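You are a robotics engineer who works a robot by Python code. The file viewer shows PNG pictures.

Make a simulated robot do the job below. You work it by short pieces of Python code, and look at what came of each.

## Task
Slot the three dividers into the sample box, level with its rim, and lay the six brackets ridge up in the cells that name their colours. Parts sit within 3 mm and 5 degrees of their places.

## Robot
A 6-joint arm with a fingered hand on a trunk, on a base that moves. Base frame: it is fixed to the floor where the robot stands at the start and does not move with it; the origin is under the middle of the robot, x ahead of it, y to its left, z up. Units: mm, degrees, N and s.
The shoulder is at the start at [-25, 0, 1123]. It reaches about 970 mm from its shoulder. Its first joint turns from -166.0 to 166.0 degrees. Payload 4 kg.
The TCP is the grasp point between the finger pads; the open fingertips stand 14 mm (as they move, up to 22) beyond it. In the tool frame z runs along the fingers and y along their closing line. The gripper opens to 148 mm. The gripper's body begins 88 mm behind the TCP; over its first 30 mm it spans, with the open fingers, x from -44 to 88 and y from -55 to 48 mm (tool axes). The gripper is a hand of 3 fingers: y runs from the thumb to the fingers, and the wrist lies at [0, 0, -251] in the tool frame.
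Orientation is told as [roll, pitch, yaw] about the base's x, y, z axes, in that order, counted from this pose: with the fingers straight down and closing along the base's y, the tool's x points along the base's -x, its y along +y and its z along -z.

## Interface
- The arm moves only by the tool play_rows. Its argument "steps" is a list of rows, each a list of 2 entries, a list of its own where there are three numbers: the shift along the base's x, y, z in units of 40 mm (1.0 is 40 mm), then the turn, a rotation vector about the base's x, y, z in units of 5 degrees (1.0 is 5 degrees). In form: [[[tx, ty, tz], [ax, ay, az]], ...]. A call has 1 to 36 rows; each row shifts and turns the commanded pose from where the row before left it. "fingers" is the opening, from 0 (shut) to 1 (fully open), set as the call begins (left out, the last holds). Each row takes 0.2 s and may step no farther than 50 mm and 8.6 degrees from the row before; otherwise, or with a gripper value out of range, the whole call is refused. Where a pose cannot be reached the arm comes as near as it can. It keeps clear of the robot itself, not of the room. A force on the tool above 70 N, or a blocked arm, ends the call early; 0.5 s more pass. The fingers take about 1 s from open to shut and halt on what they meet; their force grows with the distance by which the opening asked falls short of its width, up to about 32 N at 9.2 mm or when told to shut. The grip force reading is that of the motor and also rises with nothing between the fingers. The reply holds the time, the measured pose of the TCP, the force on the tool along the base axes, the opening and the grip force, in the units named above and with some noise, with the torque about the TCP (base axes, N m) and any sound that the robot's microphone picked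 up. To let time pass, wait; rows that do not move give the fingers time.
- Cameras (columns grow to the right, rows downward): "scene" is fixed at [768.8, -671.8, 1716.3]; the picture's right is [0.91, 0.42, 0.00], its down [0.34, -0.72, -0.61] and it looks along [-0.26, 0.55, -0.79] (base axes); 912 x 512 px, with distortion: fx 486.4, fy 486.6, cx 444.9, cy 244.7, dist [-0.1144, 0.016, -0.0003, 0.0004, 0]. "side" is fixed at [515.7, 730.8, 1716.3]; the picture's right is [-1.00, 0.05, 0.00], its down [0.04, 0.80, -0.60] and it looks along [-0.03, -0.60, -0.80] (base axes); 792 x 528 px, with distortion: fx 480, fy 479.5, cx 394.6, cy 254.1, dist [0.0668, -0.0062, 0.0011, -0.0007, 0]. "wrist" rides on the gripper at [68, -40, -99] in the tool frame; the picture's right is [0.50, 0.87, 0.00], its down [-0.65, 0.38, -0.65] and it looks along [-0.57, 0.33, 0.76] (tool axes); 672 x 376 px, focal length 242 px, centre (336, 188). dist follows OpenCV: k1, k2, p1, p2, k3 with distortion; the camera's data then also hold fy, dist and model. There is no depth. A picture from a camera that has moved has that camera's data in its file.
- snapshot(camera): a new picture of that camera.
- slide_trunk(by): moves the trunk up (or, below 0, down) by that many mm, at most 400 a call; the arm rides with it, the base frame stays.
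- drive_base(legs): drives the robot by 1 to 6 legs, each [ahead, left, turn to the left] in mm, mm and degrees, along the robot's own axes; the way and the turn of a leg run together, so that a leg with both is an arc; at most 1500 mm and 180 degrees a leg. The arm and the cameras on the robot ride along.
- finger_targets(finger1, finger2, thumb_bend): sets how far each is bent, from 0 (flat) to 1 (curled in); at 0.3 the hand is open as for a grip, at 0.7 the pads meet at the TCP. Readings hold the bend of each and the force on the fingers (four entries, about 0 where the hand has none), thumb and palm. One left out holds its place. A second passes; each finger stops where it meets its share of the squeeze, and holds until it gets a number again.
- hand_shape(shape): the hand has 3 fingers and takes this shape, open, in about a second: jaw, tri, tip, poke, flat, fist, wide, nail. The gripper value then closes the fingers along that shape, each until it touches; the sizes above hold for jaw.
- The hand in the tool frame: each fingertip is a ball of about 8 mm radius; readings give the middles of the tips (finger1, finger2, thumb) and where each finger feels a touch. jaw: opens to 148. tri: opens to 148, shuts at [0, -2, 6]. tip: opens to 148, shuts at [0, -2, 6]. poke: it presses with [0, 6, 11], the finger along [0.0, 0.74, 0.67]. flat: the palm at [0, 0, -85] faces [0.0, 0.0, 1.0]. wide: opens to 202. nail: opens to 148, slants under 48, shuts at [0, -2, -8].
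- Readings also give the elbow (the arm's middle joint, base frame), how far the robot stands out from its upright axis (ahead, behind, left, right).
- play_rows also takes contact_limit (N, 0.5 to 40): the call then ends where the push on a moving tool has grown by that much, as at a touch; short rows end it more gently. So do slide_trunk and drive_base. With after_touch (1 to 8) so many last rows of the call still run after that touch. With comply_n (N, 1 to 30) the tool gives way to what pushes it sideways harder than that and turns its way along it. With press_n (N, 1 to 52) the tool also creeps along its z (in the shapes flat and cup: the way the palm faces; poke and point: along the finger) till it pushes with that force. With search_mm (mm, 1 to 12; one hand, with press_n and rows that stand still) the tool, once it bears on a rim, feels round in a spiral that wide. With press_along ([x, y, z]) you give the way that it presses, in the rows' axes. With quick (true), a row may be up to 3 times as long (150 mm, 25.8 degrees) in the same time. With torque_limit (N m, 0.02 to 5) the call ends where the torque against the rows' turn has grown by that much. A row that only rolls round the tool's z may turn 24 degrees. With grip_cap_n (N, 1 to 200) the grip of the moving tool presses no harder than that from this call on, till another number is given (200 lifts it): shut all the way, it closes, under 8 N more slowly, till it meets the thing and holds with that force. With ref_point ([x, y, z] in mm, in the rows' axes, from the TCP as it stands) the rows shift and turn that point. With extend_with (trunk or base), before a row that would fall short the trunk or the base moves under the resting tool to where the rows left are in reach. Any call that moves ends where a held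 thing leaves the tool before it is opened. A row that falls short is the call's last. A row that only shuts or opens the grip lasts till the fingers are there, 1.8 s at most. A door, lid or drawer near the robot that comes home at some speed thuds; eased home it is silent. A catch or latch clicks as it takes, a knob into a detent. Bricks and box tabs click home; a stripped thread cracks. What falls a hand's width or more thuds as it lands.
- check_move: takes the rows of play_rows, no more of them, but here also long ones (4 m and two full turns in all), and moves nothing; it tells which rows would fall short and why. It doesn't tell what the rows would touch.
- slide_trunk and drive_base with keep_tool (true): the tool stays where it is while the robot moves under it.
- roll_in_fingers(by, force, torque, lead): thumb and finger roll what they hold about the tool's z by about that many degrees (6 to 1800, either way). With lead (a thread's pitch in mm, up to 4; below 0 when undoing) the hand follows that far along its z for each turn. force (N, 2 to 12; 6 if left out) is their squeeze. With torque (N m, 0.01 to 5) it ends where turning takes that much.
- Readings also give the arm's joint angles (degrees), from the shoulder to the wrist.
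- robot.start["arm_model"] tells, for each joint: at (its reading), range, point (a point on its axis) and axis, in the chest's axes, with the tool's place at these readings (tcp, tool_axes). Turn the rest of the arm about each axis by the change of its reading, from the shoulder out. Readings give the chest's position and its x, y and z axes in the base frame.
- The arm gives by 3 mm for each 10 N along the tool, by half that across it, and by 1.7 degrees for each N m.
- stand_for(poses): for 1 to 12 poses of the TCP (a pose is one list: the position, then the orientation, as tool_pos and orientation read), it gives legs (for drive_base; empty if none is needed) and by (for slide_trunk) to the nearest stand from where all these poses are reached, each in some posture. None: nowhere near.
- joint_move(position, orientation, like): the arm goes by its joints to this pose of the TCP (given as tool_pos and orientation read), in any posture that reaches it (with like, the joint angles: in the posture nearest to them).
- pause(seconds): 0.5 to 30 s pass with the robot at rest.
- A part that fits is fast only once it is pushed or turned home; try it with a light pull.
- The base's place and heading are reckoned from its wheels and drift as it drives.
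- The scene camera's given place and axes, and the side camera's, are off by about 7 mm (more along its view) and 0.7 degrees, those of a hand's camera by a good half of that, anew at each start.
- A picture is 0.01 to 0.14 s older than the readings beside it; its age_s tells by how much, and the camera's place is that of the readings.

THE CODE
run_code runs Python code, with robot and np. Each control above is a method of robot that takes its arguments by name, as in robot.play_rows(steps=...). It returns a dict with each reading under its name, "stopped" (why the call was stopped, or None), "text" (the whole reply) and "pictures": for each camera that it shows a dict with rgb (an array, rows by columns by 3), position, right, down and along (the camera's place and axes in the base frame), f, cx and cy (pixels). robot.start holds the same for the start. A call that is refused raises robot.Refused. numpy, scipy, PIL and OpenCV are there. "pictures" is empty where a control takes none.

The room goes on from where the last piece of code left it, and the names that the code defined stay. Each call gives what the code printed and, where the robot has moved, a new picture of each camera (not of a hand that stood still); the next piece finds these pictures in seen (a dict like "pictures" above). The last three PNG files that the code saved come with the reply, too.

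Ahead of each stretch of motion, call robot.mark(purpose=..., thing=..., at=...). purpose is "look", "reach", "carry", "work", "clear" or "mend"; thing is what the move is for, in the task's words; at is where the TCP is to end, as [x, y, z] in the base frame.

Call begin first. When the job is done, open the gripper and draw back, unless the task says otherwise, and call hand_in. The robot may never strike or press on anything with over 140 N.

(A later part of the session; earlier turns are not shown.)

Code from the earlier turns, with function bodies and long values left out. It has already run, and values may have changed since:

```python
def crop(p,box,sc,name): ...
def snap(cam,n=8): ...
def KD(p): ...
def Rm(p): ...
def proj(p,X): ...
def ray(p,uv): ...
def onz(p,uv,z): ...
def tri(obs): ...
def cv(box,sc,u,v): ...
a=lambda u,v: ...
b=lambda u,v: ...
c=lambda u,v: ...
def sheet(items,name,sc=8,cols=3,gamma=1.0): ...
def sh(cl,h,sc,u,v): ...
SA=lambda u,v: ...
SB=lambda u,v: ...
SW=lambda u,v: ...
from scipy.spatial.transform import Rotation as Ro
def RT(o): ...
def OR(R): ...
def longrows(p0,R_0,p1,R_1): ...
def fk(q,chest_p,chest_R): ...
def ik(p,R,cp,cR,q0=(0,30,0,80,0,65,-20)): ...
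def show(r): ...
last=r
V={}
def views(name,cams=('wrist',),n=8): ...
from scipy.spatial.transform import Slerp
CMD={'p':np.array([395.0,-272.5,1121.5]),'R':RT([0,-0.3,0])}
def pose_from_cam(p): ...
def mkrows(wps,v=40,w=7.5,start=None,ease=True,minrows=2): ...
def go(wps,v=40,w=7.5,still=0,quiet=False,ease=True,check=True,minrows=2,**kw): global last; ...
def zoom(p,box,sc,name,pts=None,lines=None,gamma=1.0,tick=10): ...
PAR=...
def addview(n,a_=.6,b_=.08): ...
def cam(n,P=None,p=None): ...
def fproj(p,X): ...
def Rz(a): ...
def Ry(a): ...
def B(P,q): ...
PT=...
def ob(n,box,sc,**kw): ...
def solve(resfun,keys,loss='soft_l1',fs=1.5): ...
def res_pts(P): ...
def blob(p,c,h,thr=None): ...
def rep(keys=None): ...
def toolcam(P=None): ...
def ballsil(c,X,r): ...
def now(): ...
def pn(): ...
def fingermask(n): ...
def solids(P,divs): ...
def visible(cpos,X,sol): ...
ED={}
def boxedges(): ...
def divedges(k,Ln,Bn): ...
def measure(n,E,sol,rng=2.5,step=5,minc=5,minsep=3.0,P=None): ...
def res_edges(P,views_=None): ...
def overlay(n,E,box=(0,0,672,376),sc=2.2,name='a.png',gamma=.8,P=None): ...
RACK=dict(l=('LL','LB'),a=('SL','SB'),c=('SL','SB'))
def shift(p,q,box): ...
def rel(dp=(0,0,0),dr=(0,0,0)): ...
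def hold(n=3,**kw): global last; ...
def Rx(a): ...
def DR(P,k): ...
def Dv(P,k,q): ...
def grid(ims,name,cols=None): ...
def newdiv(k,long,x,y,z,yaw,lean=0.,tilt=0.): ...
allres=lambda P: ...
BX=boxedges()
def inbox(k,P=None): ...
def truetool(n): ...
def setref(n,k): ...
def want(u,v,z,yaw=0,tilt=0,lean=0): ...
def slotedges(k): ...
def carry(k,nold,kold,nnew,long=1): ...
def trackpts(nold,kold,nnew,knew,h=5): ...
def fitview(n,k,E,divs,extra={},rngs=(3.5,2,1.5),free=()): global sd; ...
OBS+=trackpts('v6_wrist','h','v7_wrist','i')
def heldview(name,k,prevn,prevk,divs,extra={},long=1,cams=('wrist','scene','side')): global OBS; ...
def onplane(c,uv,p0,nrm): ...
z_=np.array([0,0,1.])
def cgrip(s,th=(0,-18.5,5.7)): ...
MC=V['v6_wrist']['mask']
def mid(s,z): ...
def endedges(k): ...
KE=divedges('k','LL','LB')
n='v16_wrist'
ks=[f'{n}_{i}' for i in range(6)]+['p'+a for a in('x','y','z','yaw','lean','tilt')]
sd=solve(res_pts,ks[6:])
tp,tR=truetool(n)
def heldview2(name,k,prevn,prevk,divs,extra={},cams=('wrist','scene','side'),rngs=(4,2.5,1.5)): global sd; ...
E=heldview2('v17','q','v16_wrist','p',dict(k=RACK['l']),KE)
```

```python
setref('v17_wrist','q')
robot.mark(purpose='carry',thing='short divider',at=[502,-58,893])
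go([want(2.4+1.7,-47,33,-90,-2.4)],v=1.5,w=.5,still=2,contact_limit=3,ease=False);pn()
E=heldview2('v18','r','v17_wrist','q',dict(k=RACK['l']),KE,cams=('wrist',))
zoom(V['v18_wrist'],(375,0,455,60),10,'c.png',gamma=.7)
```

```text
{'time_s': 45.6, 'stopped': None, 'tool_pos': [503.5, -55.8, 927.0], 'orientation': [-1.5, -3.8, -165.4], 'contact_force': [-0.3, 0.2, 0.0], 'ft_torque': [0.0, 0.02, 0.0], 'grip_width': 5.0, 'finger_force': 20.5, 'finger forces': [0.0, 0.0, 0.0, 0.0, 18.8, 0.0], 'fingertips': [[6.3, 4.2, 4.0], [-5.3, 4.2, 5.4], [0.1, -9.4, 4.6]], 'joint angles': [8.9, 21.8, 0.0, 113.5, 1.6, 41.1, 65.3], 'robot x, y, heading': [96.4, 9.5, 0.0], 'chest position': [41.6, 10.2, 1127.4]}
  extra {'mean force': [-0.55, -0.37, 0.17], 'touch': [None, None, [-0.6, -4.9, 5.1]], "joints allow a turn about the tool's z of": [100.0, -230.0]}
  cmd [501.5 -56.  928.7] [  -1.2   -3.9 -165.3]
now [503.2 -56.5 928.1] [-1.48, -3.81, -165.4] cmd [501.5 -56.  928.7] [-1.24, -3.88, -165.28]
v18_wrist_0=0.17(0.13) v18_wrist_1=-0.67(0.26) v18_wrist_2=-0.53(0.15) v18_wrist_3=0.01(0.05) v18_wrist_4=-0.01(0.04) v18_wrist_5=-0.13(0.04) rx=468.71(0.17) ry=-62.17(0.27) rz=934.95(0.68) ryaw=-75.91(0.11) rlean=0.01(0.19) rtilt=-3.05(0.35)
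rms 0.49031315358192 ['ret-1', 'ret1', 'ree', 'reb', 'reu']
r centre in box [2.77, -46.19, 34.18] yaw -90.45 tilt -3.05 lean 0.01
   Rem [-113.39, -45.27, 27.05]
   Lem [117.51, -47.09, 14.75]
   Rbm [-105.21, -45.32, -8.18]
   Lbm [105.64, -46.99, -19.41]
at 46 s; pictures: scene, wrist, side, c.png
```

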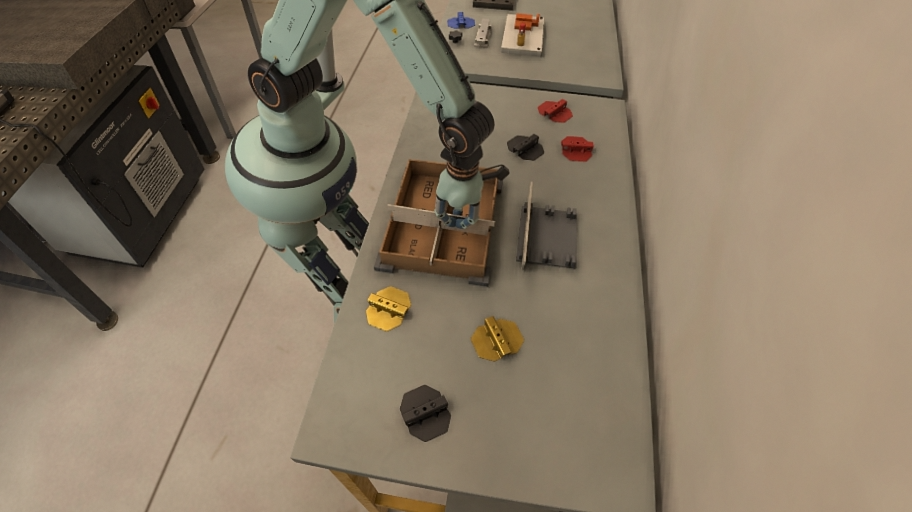

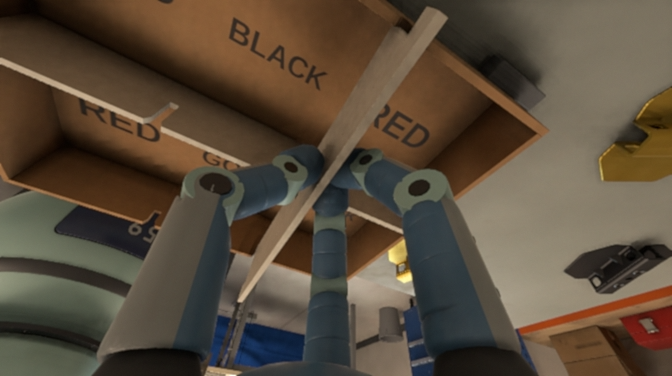

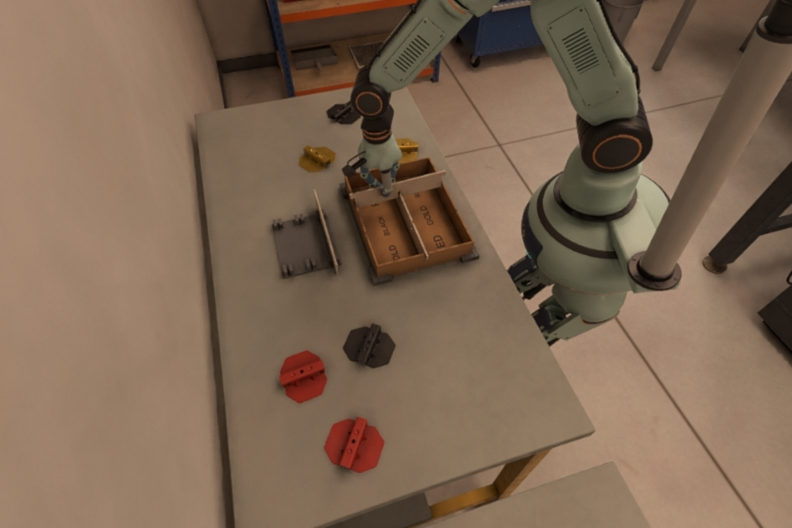

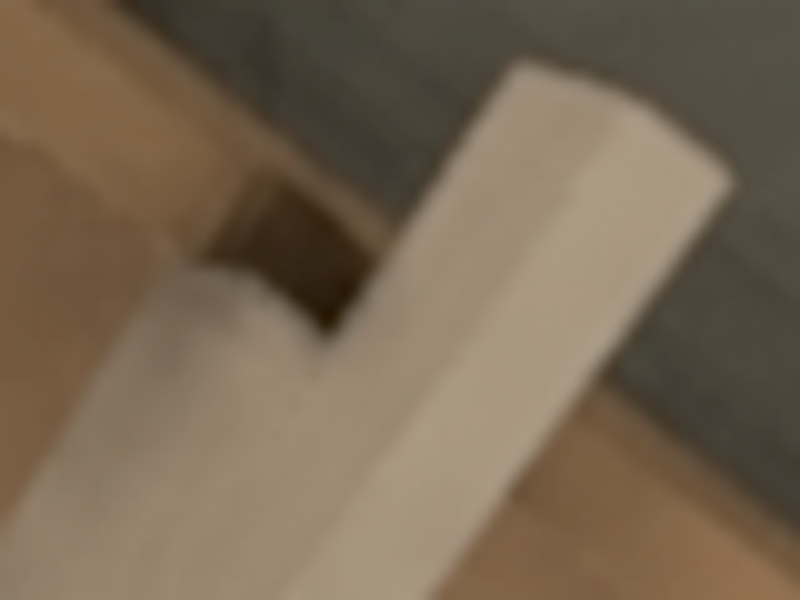

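```python
setref('v18_wrist','r')
go([want(1.3+.8,-46.9,29,-90,-1.1),want(.4+.9,-46.9,22,-90,0)],v=2.5,w=.8,still=1,contact_limit=3,ease=False);pn()
E=heldview2('v19','s','v18_wrist','r',dict(k=RACK['l']),KE,cams=('wrist',))
if not last['stopped'] and abs(PAR['stilt'])<1.2 and PAR['sz']-PAR['bz']<26:
    setref('v19_wrist','s')
    go([want(0,-46.9,-2,-90)],v=4,w=1,still=1,contact_limit=5);pn()
    E=heldview2('v20','u','v19_wrist','s',dict(k=RACK['l']),KE)
    overlay('v20_wrist',{**BX,**E,**KE},box=(120,0,560,340),sc=3.5)
else: overlay('v19_wrist',{**BX,**E,**KE},box=(120,0,560,340),sc=3.5)
```

```text
{'time_s': 47.2, 'stopped': None, 'tool_pos': [502.8, -58.7, 916.4], 'orientation': [-1.1, -0.6, -164.9], 'contact_force': [-0.7, 0.5, -0.1], 'ft_torque': [-0.04, 0.01, -0.01], 'grip_width': 5.0, 'finger_force': 19.6, 'finger forces': [0.1, 0.1, 0.1, 0.1, 19.3, 0.0], 'fingertips': [[5.2, 3.4, 4.3], [-5.3, 4.2, 5.4], [0.1, -9.4, 4.6]], 'joint angles': [9.7, 21.5, 0.0, 116.5, 3.5, 35.5, 62.4], 'robot x, y, heading': [96.4, 9.5, 0.0], 'chest position': [41.5, 10.2, 1127.4]}
  extra {'touch': [None, None, [-0.2, -5.4, 4.3]], "joints allow a turn about the tool's z of": [110.0, -230.0]}
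  cmd [500.5 -56.7 918.4] [  -1.2   -0.8 -164.8]
now [502.2 -58.1 917.8] [-1.14, -0.68, -164.83] cmd [500.5 -56.7 918.4] [-1.2, -0.83, -164.83]
v19_wrist_0=-0.23(0.12) v19_wrist_1=-1.05(0.25) v19_wrist_2=-0.70(0.13) v19_wrist_3=-0.07(0.05) v19_wrist_4=-0.01(0.04) v19_wrist_5=-0.05(0.04) sx=467.00(0.19) sy=-64.71(0.25) sz=923.19(0.62) syaw=-75.29(0.10) slean=-0.32(0.19) stilt=-0.18(0.31)
rms 0.38622041555075776 ['set-1', 'set1', 'see', 'seb', 'seu']
s centre in box [0.48, -48.22, 22.42] yaw -89.84 tilt -0.18 lean -0.32
   Rem [-115.18, -48.62, 9.48]
   Lem [116.06, -47.98, 8.76]
   Rbm [-105.24, -48.78, -25.29]
   Lbm [105.91, -48.2, -25.95]
{'time_s': 49.6, 'stopped': None, 'tool_pos': [502.4, -56.9, 892.9], 'orientation': [-1.4, -0.4, -165.0], 'contact_force': [0.3, -2.9, 2.4], 'ft_torque': [-0.01, 0.0, 0.02], 'grip_width': 5.0, 'finger_force': 19.9, 'finger forces': [0.1, 0.1, 0.0, 0.0, 18.3, 0.1], 'fingertips': [[5.2, 3.4, 4.3], [-5.3, 4.2, 5.4], [0.1, -9.4, 4.6]], 'joint angles': [9.6, 24.3, 0.0, 117.1, 4.7, 31.9, 61.5], 'robot x, y, heading': [96.4, 9.5, 0.0], 'chest position': [41.6, 10.1, 1127.4]}
  extra {'touch': [None, None, [0.7, -4.7, 4.8]], "joints allow a turn about the tool's z of": [110.0, -230.0]}
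  cmd [499.8 -55.6 894. ] [  -1.5   -0.6 -165. ]
now [501.6 -54.8 894.2] [-1.43, -0.32, -164.95] cmd [499.8 -55.6 894. ] [-1.51, -0.65, -164.98]
v20_wrist_0=-0.81(0.10) v20_wrist_1=-1.63(0.23) v20_wrist_2=-0.09(0.10) v20_wrist_3=0.03(0.04) v20_wrist_4=-0.20(0.03) v20_wrist_5=-0.01(0.04) ux=466.30(0.22) uy=-62.19(0.25) uz=900.31(0.67) uyaw=-75.48(0.11) ulean=0.43(0.18) utilt=-0.08(0.35)
rms 0.4622975936135109 ['uet-1', 'uet1', 'uee', 'ueb', 'ueu']
u centre in box [0.43, -45.6, -0.46] yaw -90.03 tilt -0.08 lean 0.43
   Rem [-115.2, -45.45, -13.59]
   Lem [116.03, -45.56, -13.92]
   Rbm [-105.21, -45.2, -48.35]
   Lbm [105.94, -45.29, -48.65]
at 50 s; pictures: scene, wrist, side, a.png
```

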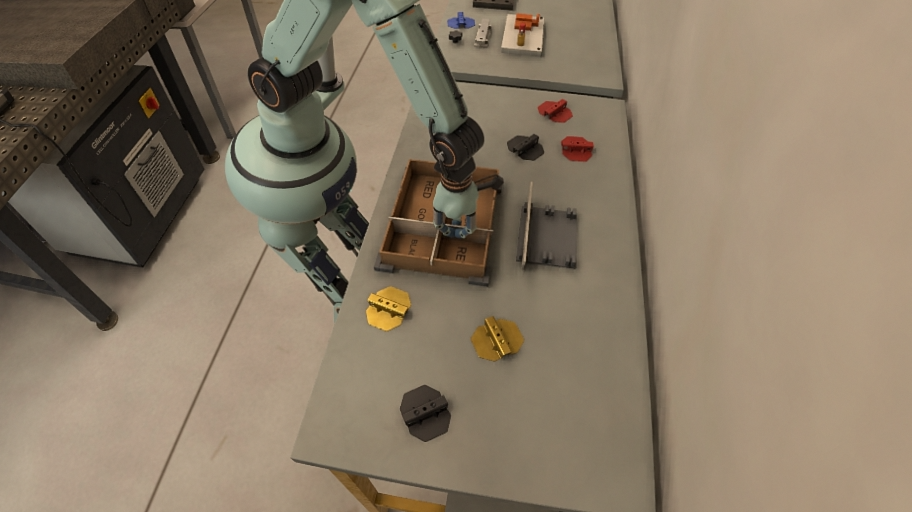

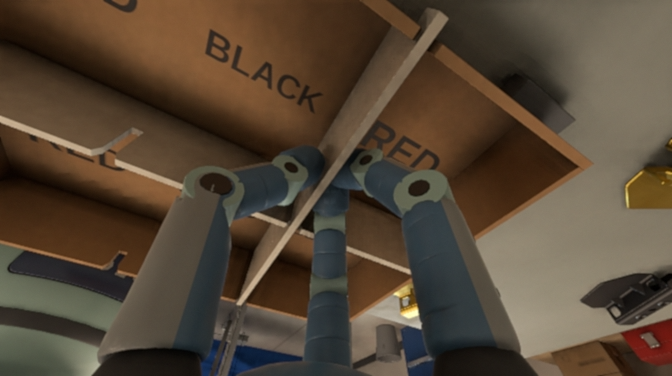

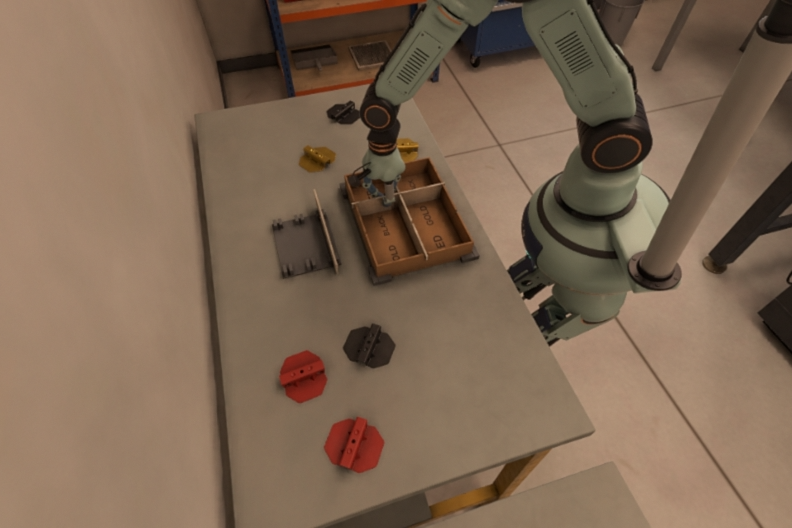

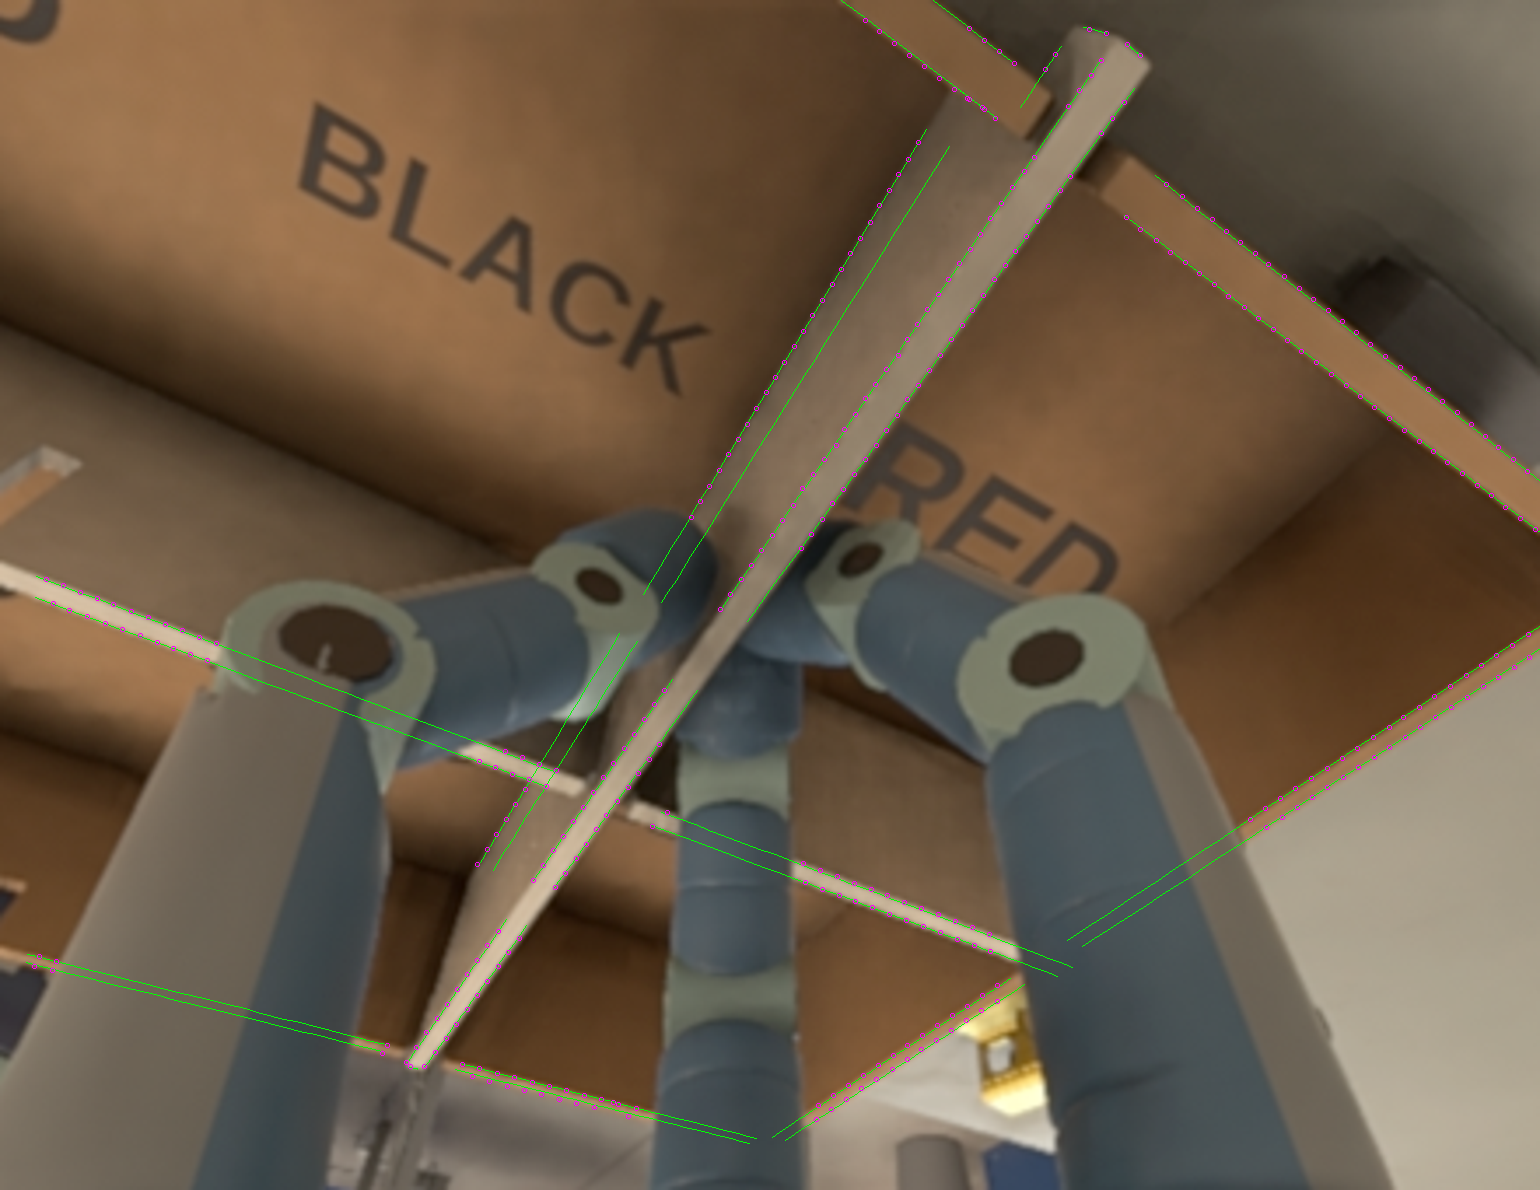

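```python
n_=Rz(PAR['byaw'])[:,0];v_=Rz(PAR['byaw'])[:,1]
robot.mark(purpose='clear',thing='short divider',at=[502,-57,925])
hold(2,fingers=.13)
go([rel(-v_*1.5+z_*10),rel(-v_*1.5+z_*30)],v=12,ease=False,quiet=True);print(last['contact_force'],last['fingertips'])
OFF=np.array([2.5,.5,.3]);Rv=Rz(PAR['ayaw'])@RT([0,0,-90])
g=Dv(PAR,'a',[3.1,35,-7]);robot.mark(purpose='reach',thing='short divider',at=g.round().tolist())
sl=Slerp([0,1],Ro.from_matrix([CMD['R'],Rv]));p0=CMD['p'].copy();g=g-OFF
def mid(s,z): q=p0+(g-p0)*s;q[2]=z;return q
go([(mid(.1,942),sl(.1).as_matrix()),(mid(.55,952),sl(.55).as_matrix()),(mid(.97,936),sl(.97).as_matrix()),(mid(1,920),Rv)],v=28,w=7,fingers=.22,quiet=True)
go([(g,Rv)],v=10,still=1,ease=False);pn()
views('v21',('wrist',),4)
hold(3,fingers=0,grip_cap_n=20);pn()
views('v22',('wrist',),6)
grid([zoom(V[n],(180,0,520,320),2.6,None,gamma=.8) for n in('v21_wrist','v22_wrist')],'a.png')
```

```text
{'time_s': 51.1, 'stopped': None, 'tool_pos': [502.3, -55.4, 892.5], 'orientation': [-1.4, -0.4, -165.0], 'contact_force': [4.0, 1.9, 0.3], 'ft_torque': [0.01, 0.06, 0.01], 'grip_width': 20.7, 'finger_force': 0.1, 'finger forces': [0.1, 3.6, 0.0, 0.1, 0.0, 0.0], 'fingertips': [[16.1, 8.6, 5.1], [-14.0, 9.2, 4.5], [-0.5, -16.7, 6.6]], 'joint angles': [9.4, 24.4, 0.0, 117.0, 4.6, 32.0, 61.6], 'robot x, y, heading': [96.4, 9.5, 0.0], 'chest position': [42.0, 10.4, 1127.4]}
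  extra {'mean force': [1.36, -0.74, 0.99], 'touch': [None, [-38.1, 18.3, -9.4], None], "joints allow a turn about the tool's z of": [110.0, -230.0]}
[0.3, 0.2, 0.9] [[16.1, 8.6, 5.1], [-15.7, 9.0, 6.1], [-0.5, -16.7, 6.6]]
{'time_s': 56.8, 'stopped': None, 'tool_pos': [632.4, 63.6, 893.9], 'orientation': [0.2, 0.5, -75.4], 'contact_force': [0.4, -0.3, -0.5], 'ft_torque': [0.03, 0.02, 0.01], 'grip_width': 33.4, 'finger_force': 0.1, 'finger forces': [0.1, 0.0, 0.0, 0.1, 0.1, 0.1], 'fingertips': [[21.1, 11.7, 6.1], [-19.8, 11.6, 4.7], [-0.4, -23.9, 6.0]], 'joint angles': [-5.3, 37.4, 0.0, 89.6, -0.4, 45.2, -8.9], 'robot x, y, heading': [96.4, 9.5, 0.0], 'chest position': [41.7, 10.3, 1127.4]}
  extra {"joints allow a turn about the tool's z of": [180.0, -160.0]}
  cmd [630.2  64.2 894.3] [  0.    0.  -75.4]
now [632.3  63.6 893.5] [0.01, 0.3, -75.44] cmd [630.2  64.2 894.3] [0.0, 0.0, -75.41]
{'time_s': 58.9, 'stopped': None, 'tool_pos': [632.3, 63.6, 894.1], 'orientation': [0.2, 0.5, -75.4], 'contact_force': [-0.2, -0.1, -0.4], 'ft_torque': [-0.02, -0.04, 0.02], 'grip_width': 4.5, 'finger_force': 20.2, 'finger forces': [0.0, 0.0, 0.1, 0.0, 18.9, 0.0], 'fingertips': [[6.1, 3.5, 4.1], [-4.8, 4.2, 4.9], [0.3, -10.4, 4.6]], 'joint angles': [-5.3, 37.3, 0.0, 89.7, -0.4, 45.2, -9.0], 'robot x, y, heading': [96.4, 9.5, 0.0], 'chest position': [41.6, 10.3, 1127.4]}
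  extra {'mean force': [0.02, -0.03, 0.33], 'touch': [None, None, [-0.3, -5.1, 4.9]], "joints allow a turn about the tool's z of": [180.0, -160.0]}
now [632.1  63.6 893.9] [0.02, 0.3, -75.44] cmd [630.2  64.2 894.3] [0.0, 0.0, -75.41]
at 59 s; pictures: scene, wrist, side, a.png
```

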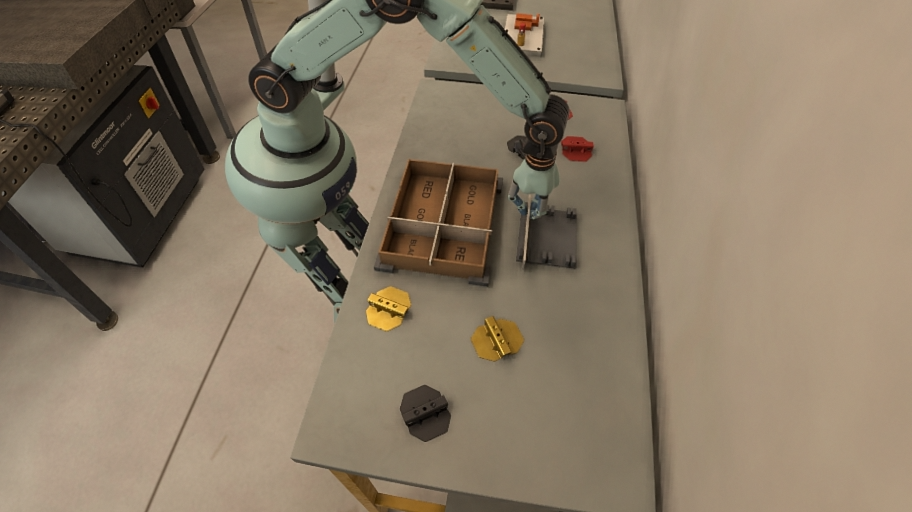

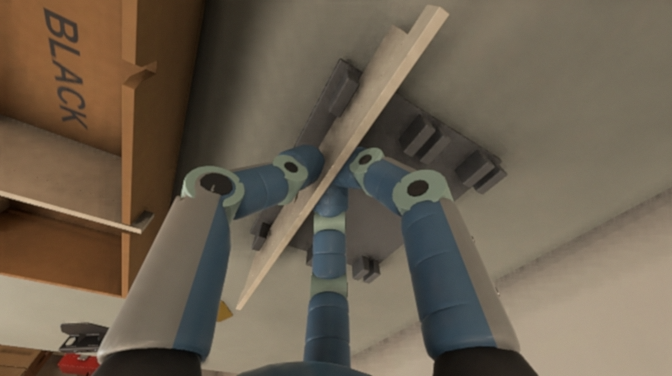

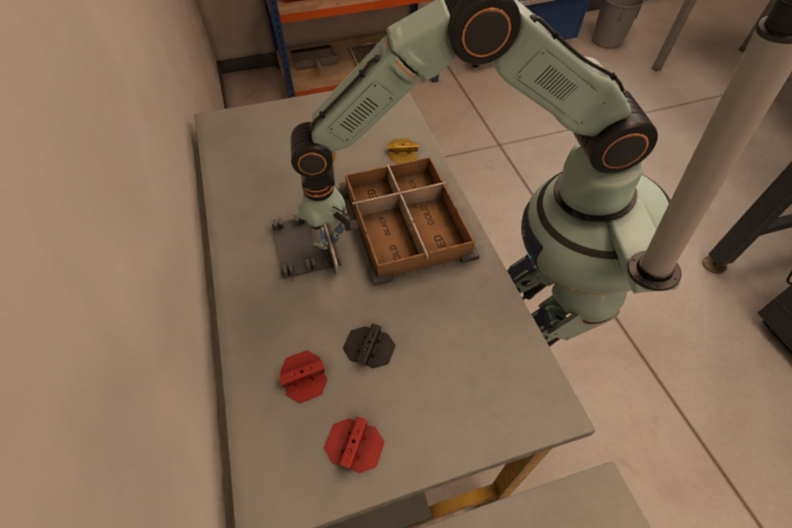

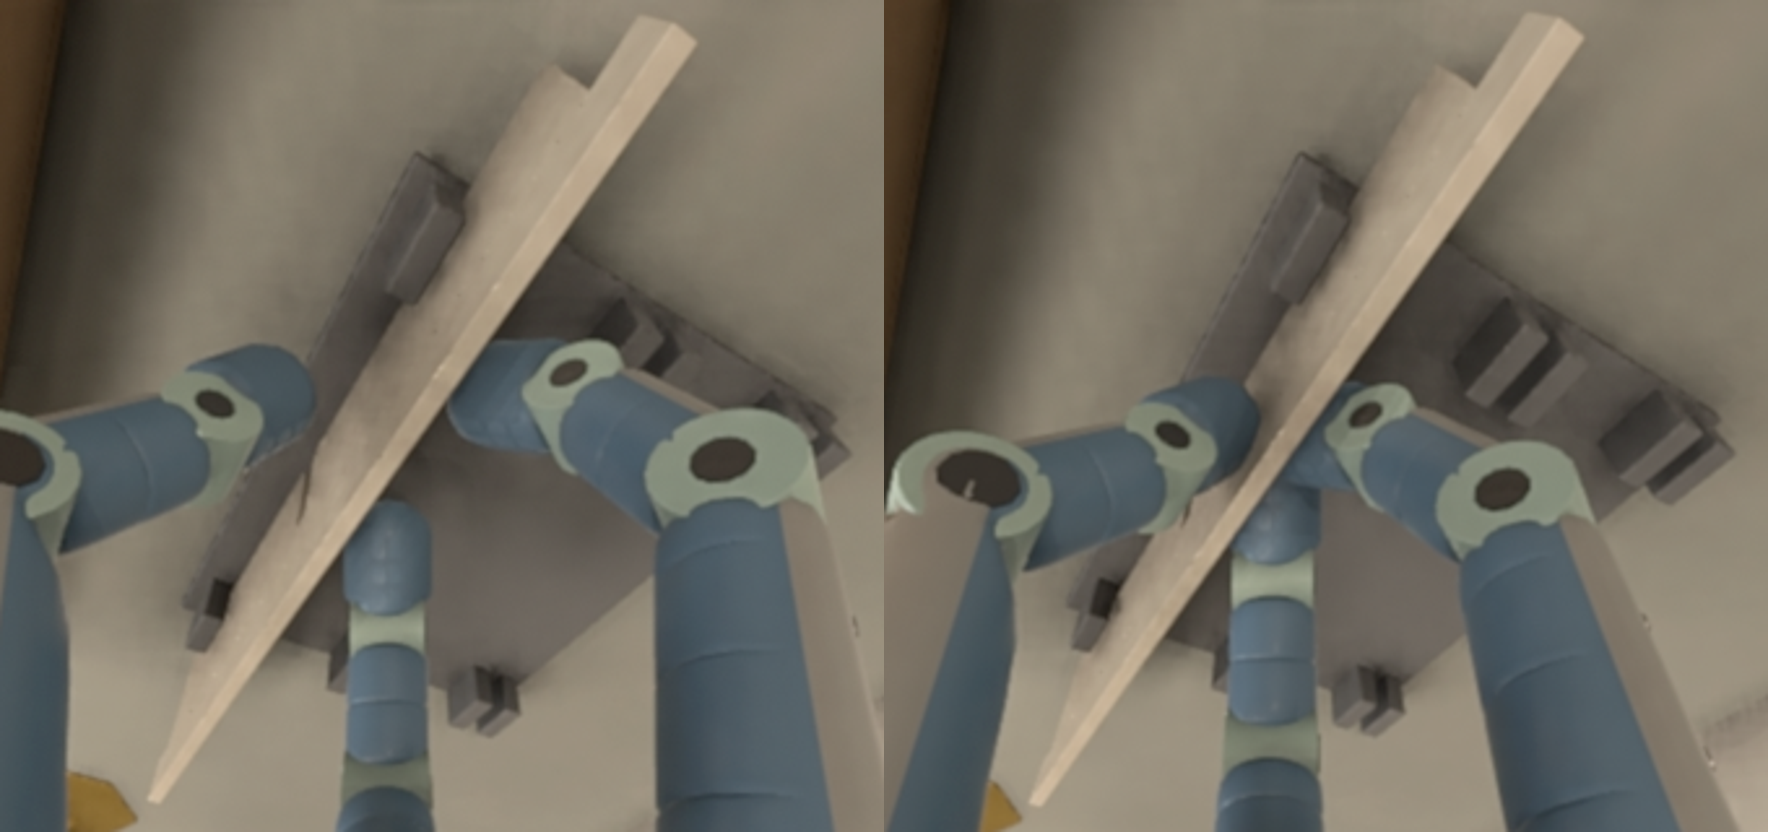

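```python
n='v22_wrist';V[n]['mask']=MC;addview(n,.9,.1)
Ew=newdiv('w',0,PAR['ax'],PAR['ay'],PAR['az']+.5,PAR['ayaw'],-1.);Ew.update(endedges('w'))
ob(n,(180-340,0),2.6,wLf=(1585,36),wLn=(1558,15),wLen=(1526,12),wLin=(1478,87),wLbn=(1439,65),wRf=(1042,807),wRn=(1029,801))
sd=solve(res_pts,['w'+a for a in('x','y','z','yaw','lean','tilt')])
fitview(n,'w',Ew,dict(w=RACK['a'],k=RACK['l'],u=RACK['a']),{},rngs=(2.5,1.5))
tp,tR=truetool(n);print('in tool',[(PT['w'+q](PAR)-tp)@tR for q in('Lm','Rm','Lbm','Rbm')])
setref(n,'w')
t1=want(.3,47.2,60,-90,-2.5);t1=(t1[0]+np.array([1.2,1.5,1.]),t1[1]);print(t1[0],OR(t1[1]))
robot.mark(purpose='carry',thing='short divider',at=want(0,47.2,0,-90)[0].round().tolist())
go([rel((0,0,26))],v=10,quiet=True,ease=False);print(last['contact_force'])
sl=Slerp([0,1],Ro.from_matrix([CMD['R'],t1[1]]));p0=CMD['p'].copy()
def mid(s,z): q=p0+(t1[0]-p0)*s;q[2]=z;return q
go([(mid(.0,950),sl(.0).as_matrix()),(mid(.1,970),sl(.1).as_matrix()),(mid(.5,977),sl(.5).as_matrix()),(mid(.96,967),sl(.97).as_matrix()),t1],v=28,w=6.5,still=3);pn()
UE=divedges('u','SL','SB');KU={**KE,**UE};DV=dict(k=RACK['l'],u=RACK['a'])
PAR['ux'],PAR['uy']=B(PAR,[0.2,-46.6,0])[:2]
E=heldview2('v23','x','v22_wrist','w',DV,KE,cams=('wrist',))
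overlay('v23_wrist',{**BX,**E,**KU})
```

```text
v22_wrist_0=0.12(0.41) v22_wrist_1=0.13(0.86) v22_wrist_2=-0.26(0.51) v22_wrist_3=0.02(0.09) v22_wrist_4=-0.02(0.09) v22_wrist_5=0.00(0.09) wx=637.51(0.34) wy=29.61(0.87) wz=901.23(0.63) wyaw=14.37(0.12) wlean=-1.69(0.19) wtilt=-0.64(0.26)
rms 0.5534159466325977
in tool [array([81.3, -3.1, -5.9]), array([-149.9,   -3.9,   -9.8]), array([70.4, -1.7, 42. ]), array([-140.7,   -2.5,   38.4])]
[475.8  35.1 953.7] [  -1.7   -1.9 -165.2]
[0.4, -0.2, -0.1]
{'time_s': 64.2, 'stopped': None, 'tool_pos': [477.0, 34.3, 952.2], 'orientation': [-2.0, -1.5, -165.2], 'contact_force': [1.2, -0.7, -0.1], 'ft_torque': [-0.01, -0.02, 0.02], 'grip_width': 4.5, 'finger_force': 19.6, 'finger forces': [0.1, 0.0, 0.0, 0.0, 18.3, 0.0], 'fingertips': [[5.3, 4.0, 3.7], [-4.8, 4.2, 4.9], [0.3, -10.4, 4.6]], 'joint angles': [-2.7, 14.4, 0.0, 120.6, 1.8, 39.1, 76.5], 'robot x, y, heading': [96.4, 9.5, 0.0], 'chest position': [41.7, 10.3, 1127.4]}
  extra {'mean force': [0.12, -0.06, -0.02], 'touch': [None, None, [-0.2, -4.6, 6.2]], "joints allow a turn about the tool's z of": [90.0, -250.0]}
  cmd [475.8  35.1 953.7] [  -1.7   -1.9 -165.2]
now [476.6  35.3 952.4] [-1.83, -1.53, -165.19] cmd [475.8  35.1 953.7] [-1.7, -1.85, -165.25]
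v23_wrist_0=1.89(0.15) v23_wrist_1=-0.98(0.29) v23_wrist_2=0.59(0.20) v23_wrist_3=0.23(0.07) v23_wrist_4=0.01(0.05) v23_wrist_5=-0.05(0.03) xx=444.22(0.20) xy=29.25(0.27) xz=962.58(0.81) xyaw=-75.11(0.10) xlean=0.32(0.20) xtilt=-1.51(0.31)
rms 0.39531115844493137 ['xet1', 'xee', 'xeb', 'xeu']
x centre in box [2.03, 48.45, 61.82] yaw -89.65 tilt -1.51 lean 0.32
   Rem [-113.9, 47.82, 51.58]
   Lem [117.26, 49.22, 45.48]
   Rbm [-104.78, 48.07, 16.58]
   Lbm [106.3, 49.35, 11.01]
at 64 s; pictures: scene, wrist, side, a.png
```

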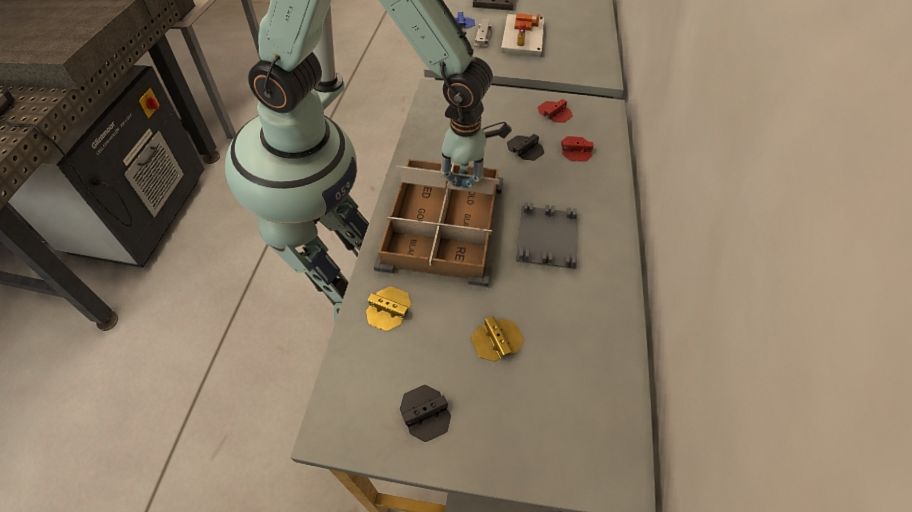

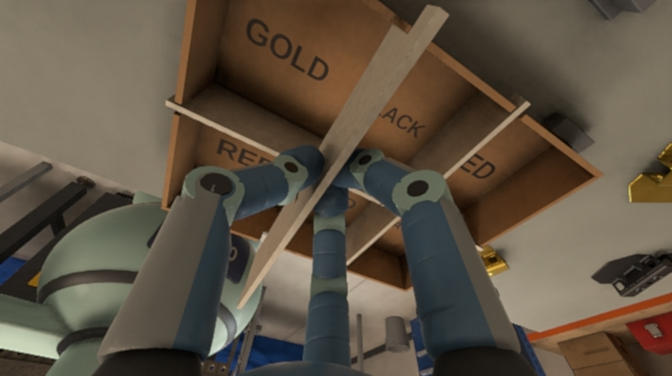

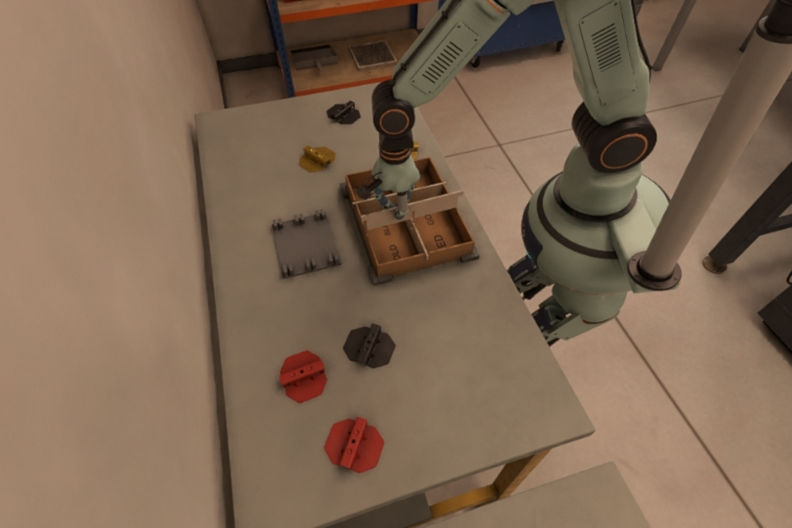

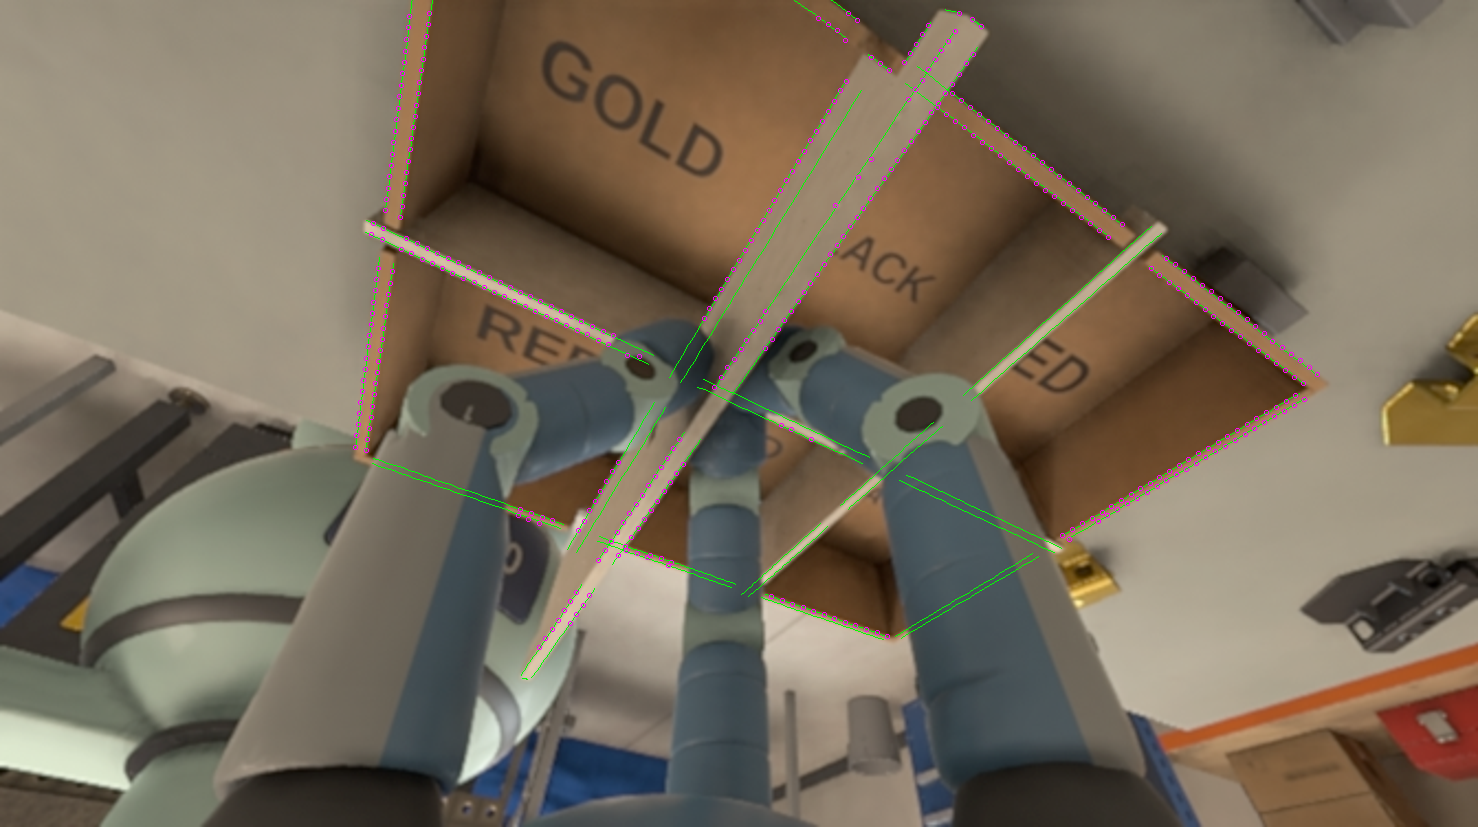

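```python
setref('v23_wrist','x')
go([want(.9,47.4,54,-90,-2.3),want(.9,47.4,34.2,-90,-2.3)],v=4,w=.6,still=2,contact_limit=2.5);pn()
E=heldview2('v24','y','v23_wrist','x',DV,KE,cams=('wrist',))
overlay('v24_wrist',{**BX,**E,**KU},box=(120,0,620,340),sc=3)
```

```text
{'time_s': 66.8, 'stopped': None, 'tool_pos': [478.2, 34.1, 926.0], 'orientation': [-1.4, -2.2, -165.6], 'contact_force': [-0.1, 0.2, -0.2], 'ft_torque': [0.04, 0.01, 0.01], 'grip_width': 4.5, 'finger_force': 20.3, 'finger forces': [0.0, 0.1, 0.0, 0.0, 18.3, 0.1], 'fingertips': [[5.3, 4.0, 3.7], [-4.8, 4.2, 4.9], [0.3, -10.4, 4.6]], 'joint angles': [-2.8, 18.0, 0.0, 120.9, 1.0, 36.0, 77.7], 'robot x, y, heading': [96.4, 9.5, 0.0], 'chest position': [41.6, 10.3, 1127.4]}
  extra {'mean force': [-0.52, -0.11, 0.18], 'touch': [None, None, [-0.1, -5.0, 5.1]], "joints allow a turn about the tool's z of": [90.0, -250.0]}
  cmd [474.9  33.5 925.6] [  -1.4   -2.6 -165.6]
now [477.1  34.  925.8] [-1.47, -2.24, -165.71] cmd [474.9  33.5 925.6] [-1.37, -2.64, -165.59]
v24_wrist_0=1.72(0.12) v24_wrist_1=-0.22(0.20) v24_wrist_2=-0.13(0.15) v24_wrist_3=-0.01(0.05) v24_wrist_4=0.09(0.04) v24_wrist_5=0.09(0.03) yx=444.82(0.20) yy=28.36(0.27) yz=935.28(0.83) yyaw=-75.62(0.13) ylean=-0.01(0.20) ytilt=-2.77(0.40)
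rms 0.693697538365648 ['yet1', 'yee', 'yeb', 'yeu']
y centre in box [2.38, 47.44, 34.52] yaw -90.17 tilt -2.77 lean -0.01
   Rem [-113.74, 47.78, 26.83]
   Lem [117.22, 47.1, 15.64]
   Rbm [-105.39, 47.75, -8.36]
   Lbm [105.51, 47.13, -18.58]
at 67 s; pictures: scene, wrist, side, a.png
```

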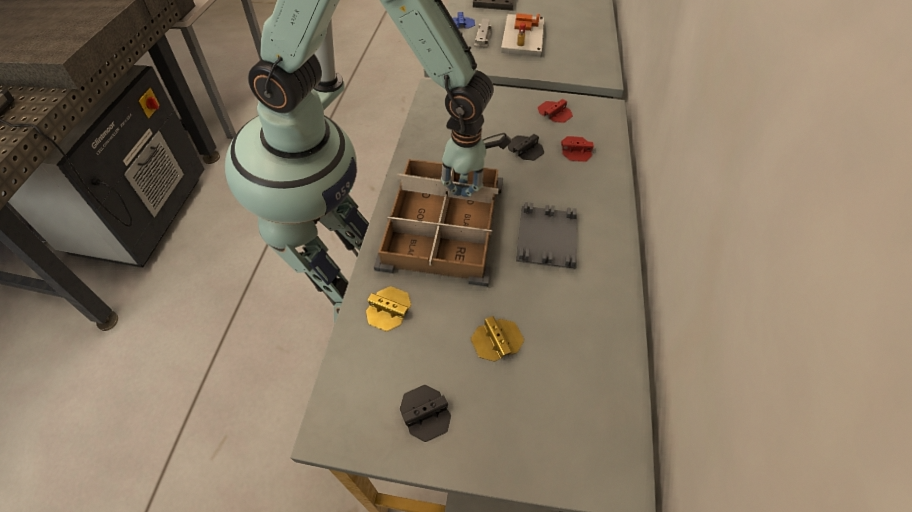

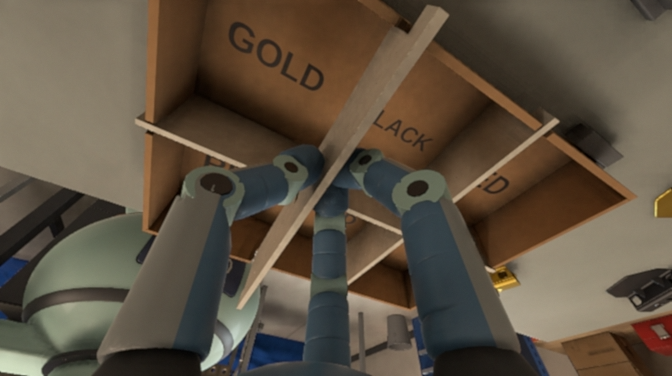

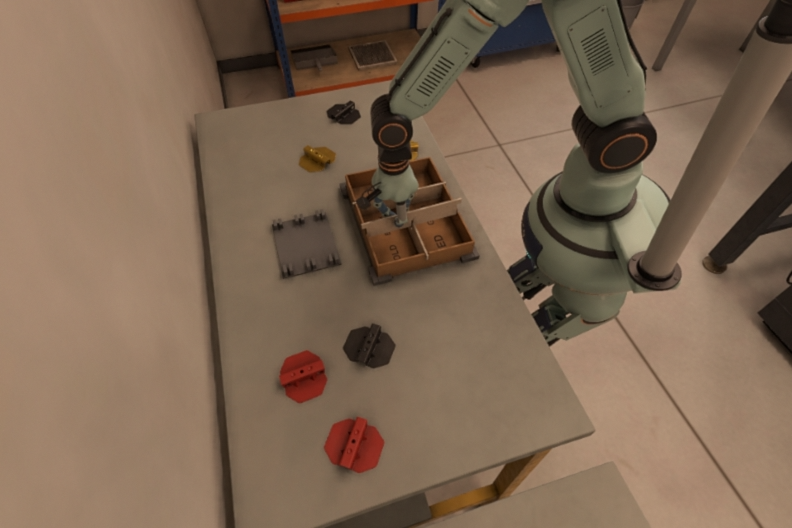

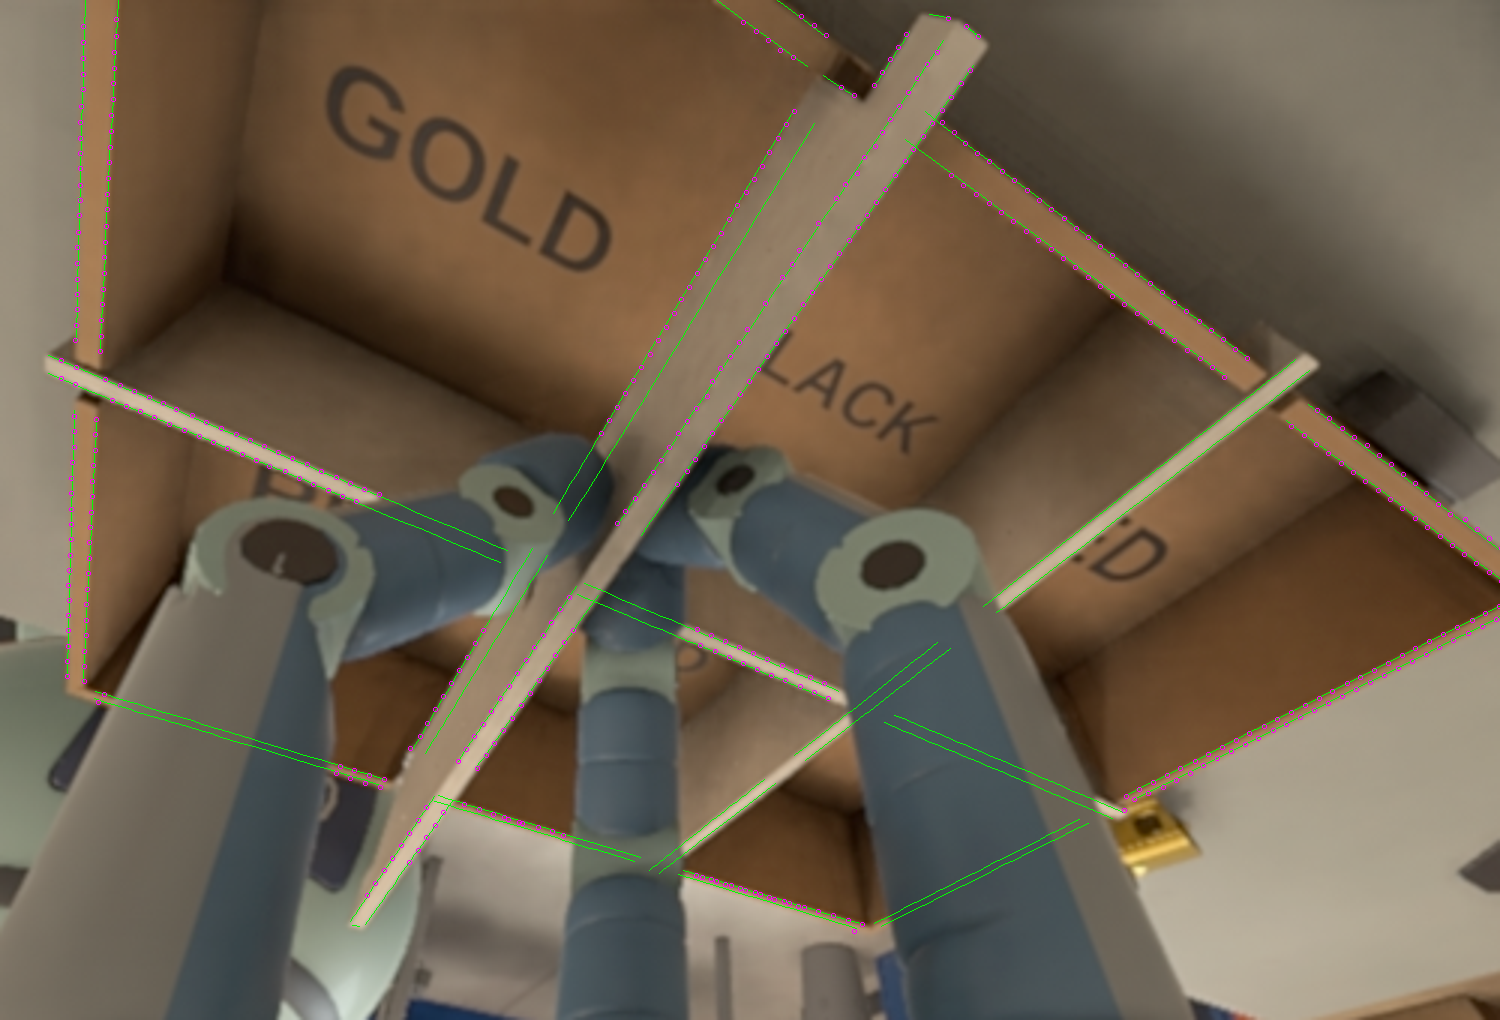

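```python
setref('v24_wrist','y')
go([want(1.2+.6,47.4,29,-90,-1.1),want(.3+.7,47.4,22,-90,0)],v=2.5,w=.8,still=0,contact_limit=3,ease=False);pn()
E=heldview2('v25','z','v24_wrist','y',DV,KE,cams=('wrist',))
if not last['stopped'] and abs(PAR['ztilt'])<1.2 and PAR['zz']-PAR['bz']<26:
    setref('v25_wrist','z')
    vv=(Dv(PAR,'z',[0,0,0])-B(PAR,[0,0,0]))@v_
    go([want(0.1,(47.4+vv)/2,-2,-90)],v=4,w=1,still=1,contact_limit=5);pn()
    E=heldview2('v26','A','v25_wrist','z',DV,KE)
    overlay('v26_wrist',{**BX,**E,**KU})
else: overlay('v25_wrist',{**BX,**E,**KU})
```

```text
{'time_s': 68.3, 'stopped': None, 'tool_pos': [477.0, 32.5, 914.1], 'orientation': [-1.5, 0.4, -165.6], 'contact_force': [0.2, -0.3, -0.1], 'ft_torque': [0.01, 0.0, -0.01], 'grip_width': 4.5, 'finger_force': 20.2, 'finger forces': [0.0, 0.0, 0.0, 0.0, 18.4, 0.0], 'fingertips': [[5.3, 4.0, 3.7], [-4.8, 4.2, 4.9], [0.3, -10.4, 4.6]], 'joint angles': [-2.3, 18.3, 0.0, 123.4, 2.3, 30.6, 75.9], 'robot x, y, heading': [96.4, 9.5, 0.0], 'chest position': [41.7, 10.2, 1127.4]}
  extra {'touch': [None, None, [-0.6, -4.7, 5.0]], "joints allow a turn about the tool's z of": [90.0, -250.0]}
  cmd [473.9  33.3 914.7] [  -1.4    0.1 -165.4]
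now [476.5  32.8 913.2] [-1.35, 0.27, -165.48] cmd [473.9  33.3 914.7] [-1.38, 0.13, -165.43]
v25_wrist_0=1.12(0.09) v25_wrist_1=-1.45(0.18) v25_wrist_2=1.57(0.13) v25_wrist_3=0.33(0.04) v25_wrist_4=-0.05(0.04) v25_wrist_5=-0.07(0.03) zx=443.29(0.22) zy=26.57(0.25) zz=922.73(0.83) zyaw=-75.49(0.12) zlean=0.16(0.21) ztilt=-0.19(0.38)
rms 0.6257157573030859 ['zet1', 'zee', 'zeb', 'zeu']
z centre in box [0.45, 46.09, 21.97] yaw -90.03 tilt -0.19 lean 0.16
   Rem [-115.21, 46.2, 9.05]
   Lem [116.03, 46.06, 8.29]
   Rbm [-105.28, 46.29, -25.73]
   Lbm [105.87, 46.16, -26.42]
{'time_s': 70.3, 'stopped': None, 'tool_pos': [475.6, 33.1, 891.1], 'orientation': [-1.5, 0.4, -165.6], 'contact_force': [0.0, 0.9, 3.9], 'ft_torque': [0.01, -0.02, 0.01], 'grip_width': 4.5, 'finger_force': 20.0, 'finger forces': [0.1, 0.1, 0.0, 0.1, 18.7, 0.0], 'fingertips': [[5.3, 4.0, 3.7], [-4.8, 4.2, 4.9], [0.3, -10.4, 4.6]], 'joint angles': [-2.4, 21.3, 0.0, 123.9, 2.6, 27.1, 75.7], 'robot x, y, heading': [96.4, 9.5, 0.0], 'chest position': [41.5, 10.2, 1127.5]}
  extra {'touch': [None, None, [0.4, -4.5, 4.7]], "joints allow a turn about the tool's z of": [90.0, -250.0]}
  cmd [473.5  33.9 890.9] [  -1.2    0.3 -165.4]
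now [476.1  34.4 891.5] [-1.49, 0.34, -165.54] cmd [473.5  33.9 890.9] [-1.22, 0.32, -165.39]
v26_wrist_0=0.07(0.06) v26_wrist_1=-1.34(0.13) v26_wrist_2=0.22(0.10) v26_wrist_3=-0.11(0.03) v26_wrist_4=-0.21(0.03) v26_wrist_5=0.01(0.02) Ax=442.01(0.21) Ay=27.61(0.18) Az=900.58(0.62) Ayaw=-75.53(0.10) Alean=-0.26(0.17) Atilt=0.08(0.32)
rms 0.6178424606656916 ['Aet-1', 'Aet1', 'Aee', 'Aeb', 'Aeu']
A centre in box [-0.52, 47.42, -0.19] yaw -90.07 tilt 0.08 lean -0.26
   Rem [-116.12, 47.51, -13.65]
   Lem [115.12, 47.21, -13.32]
   Rbm [-106.03, 47.34, -48.38]
   Lbm [105.12, 47.06, -48.08]
at 70 s; pictures: scene, wrist, side, a.png
```

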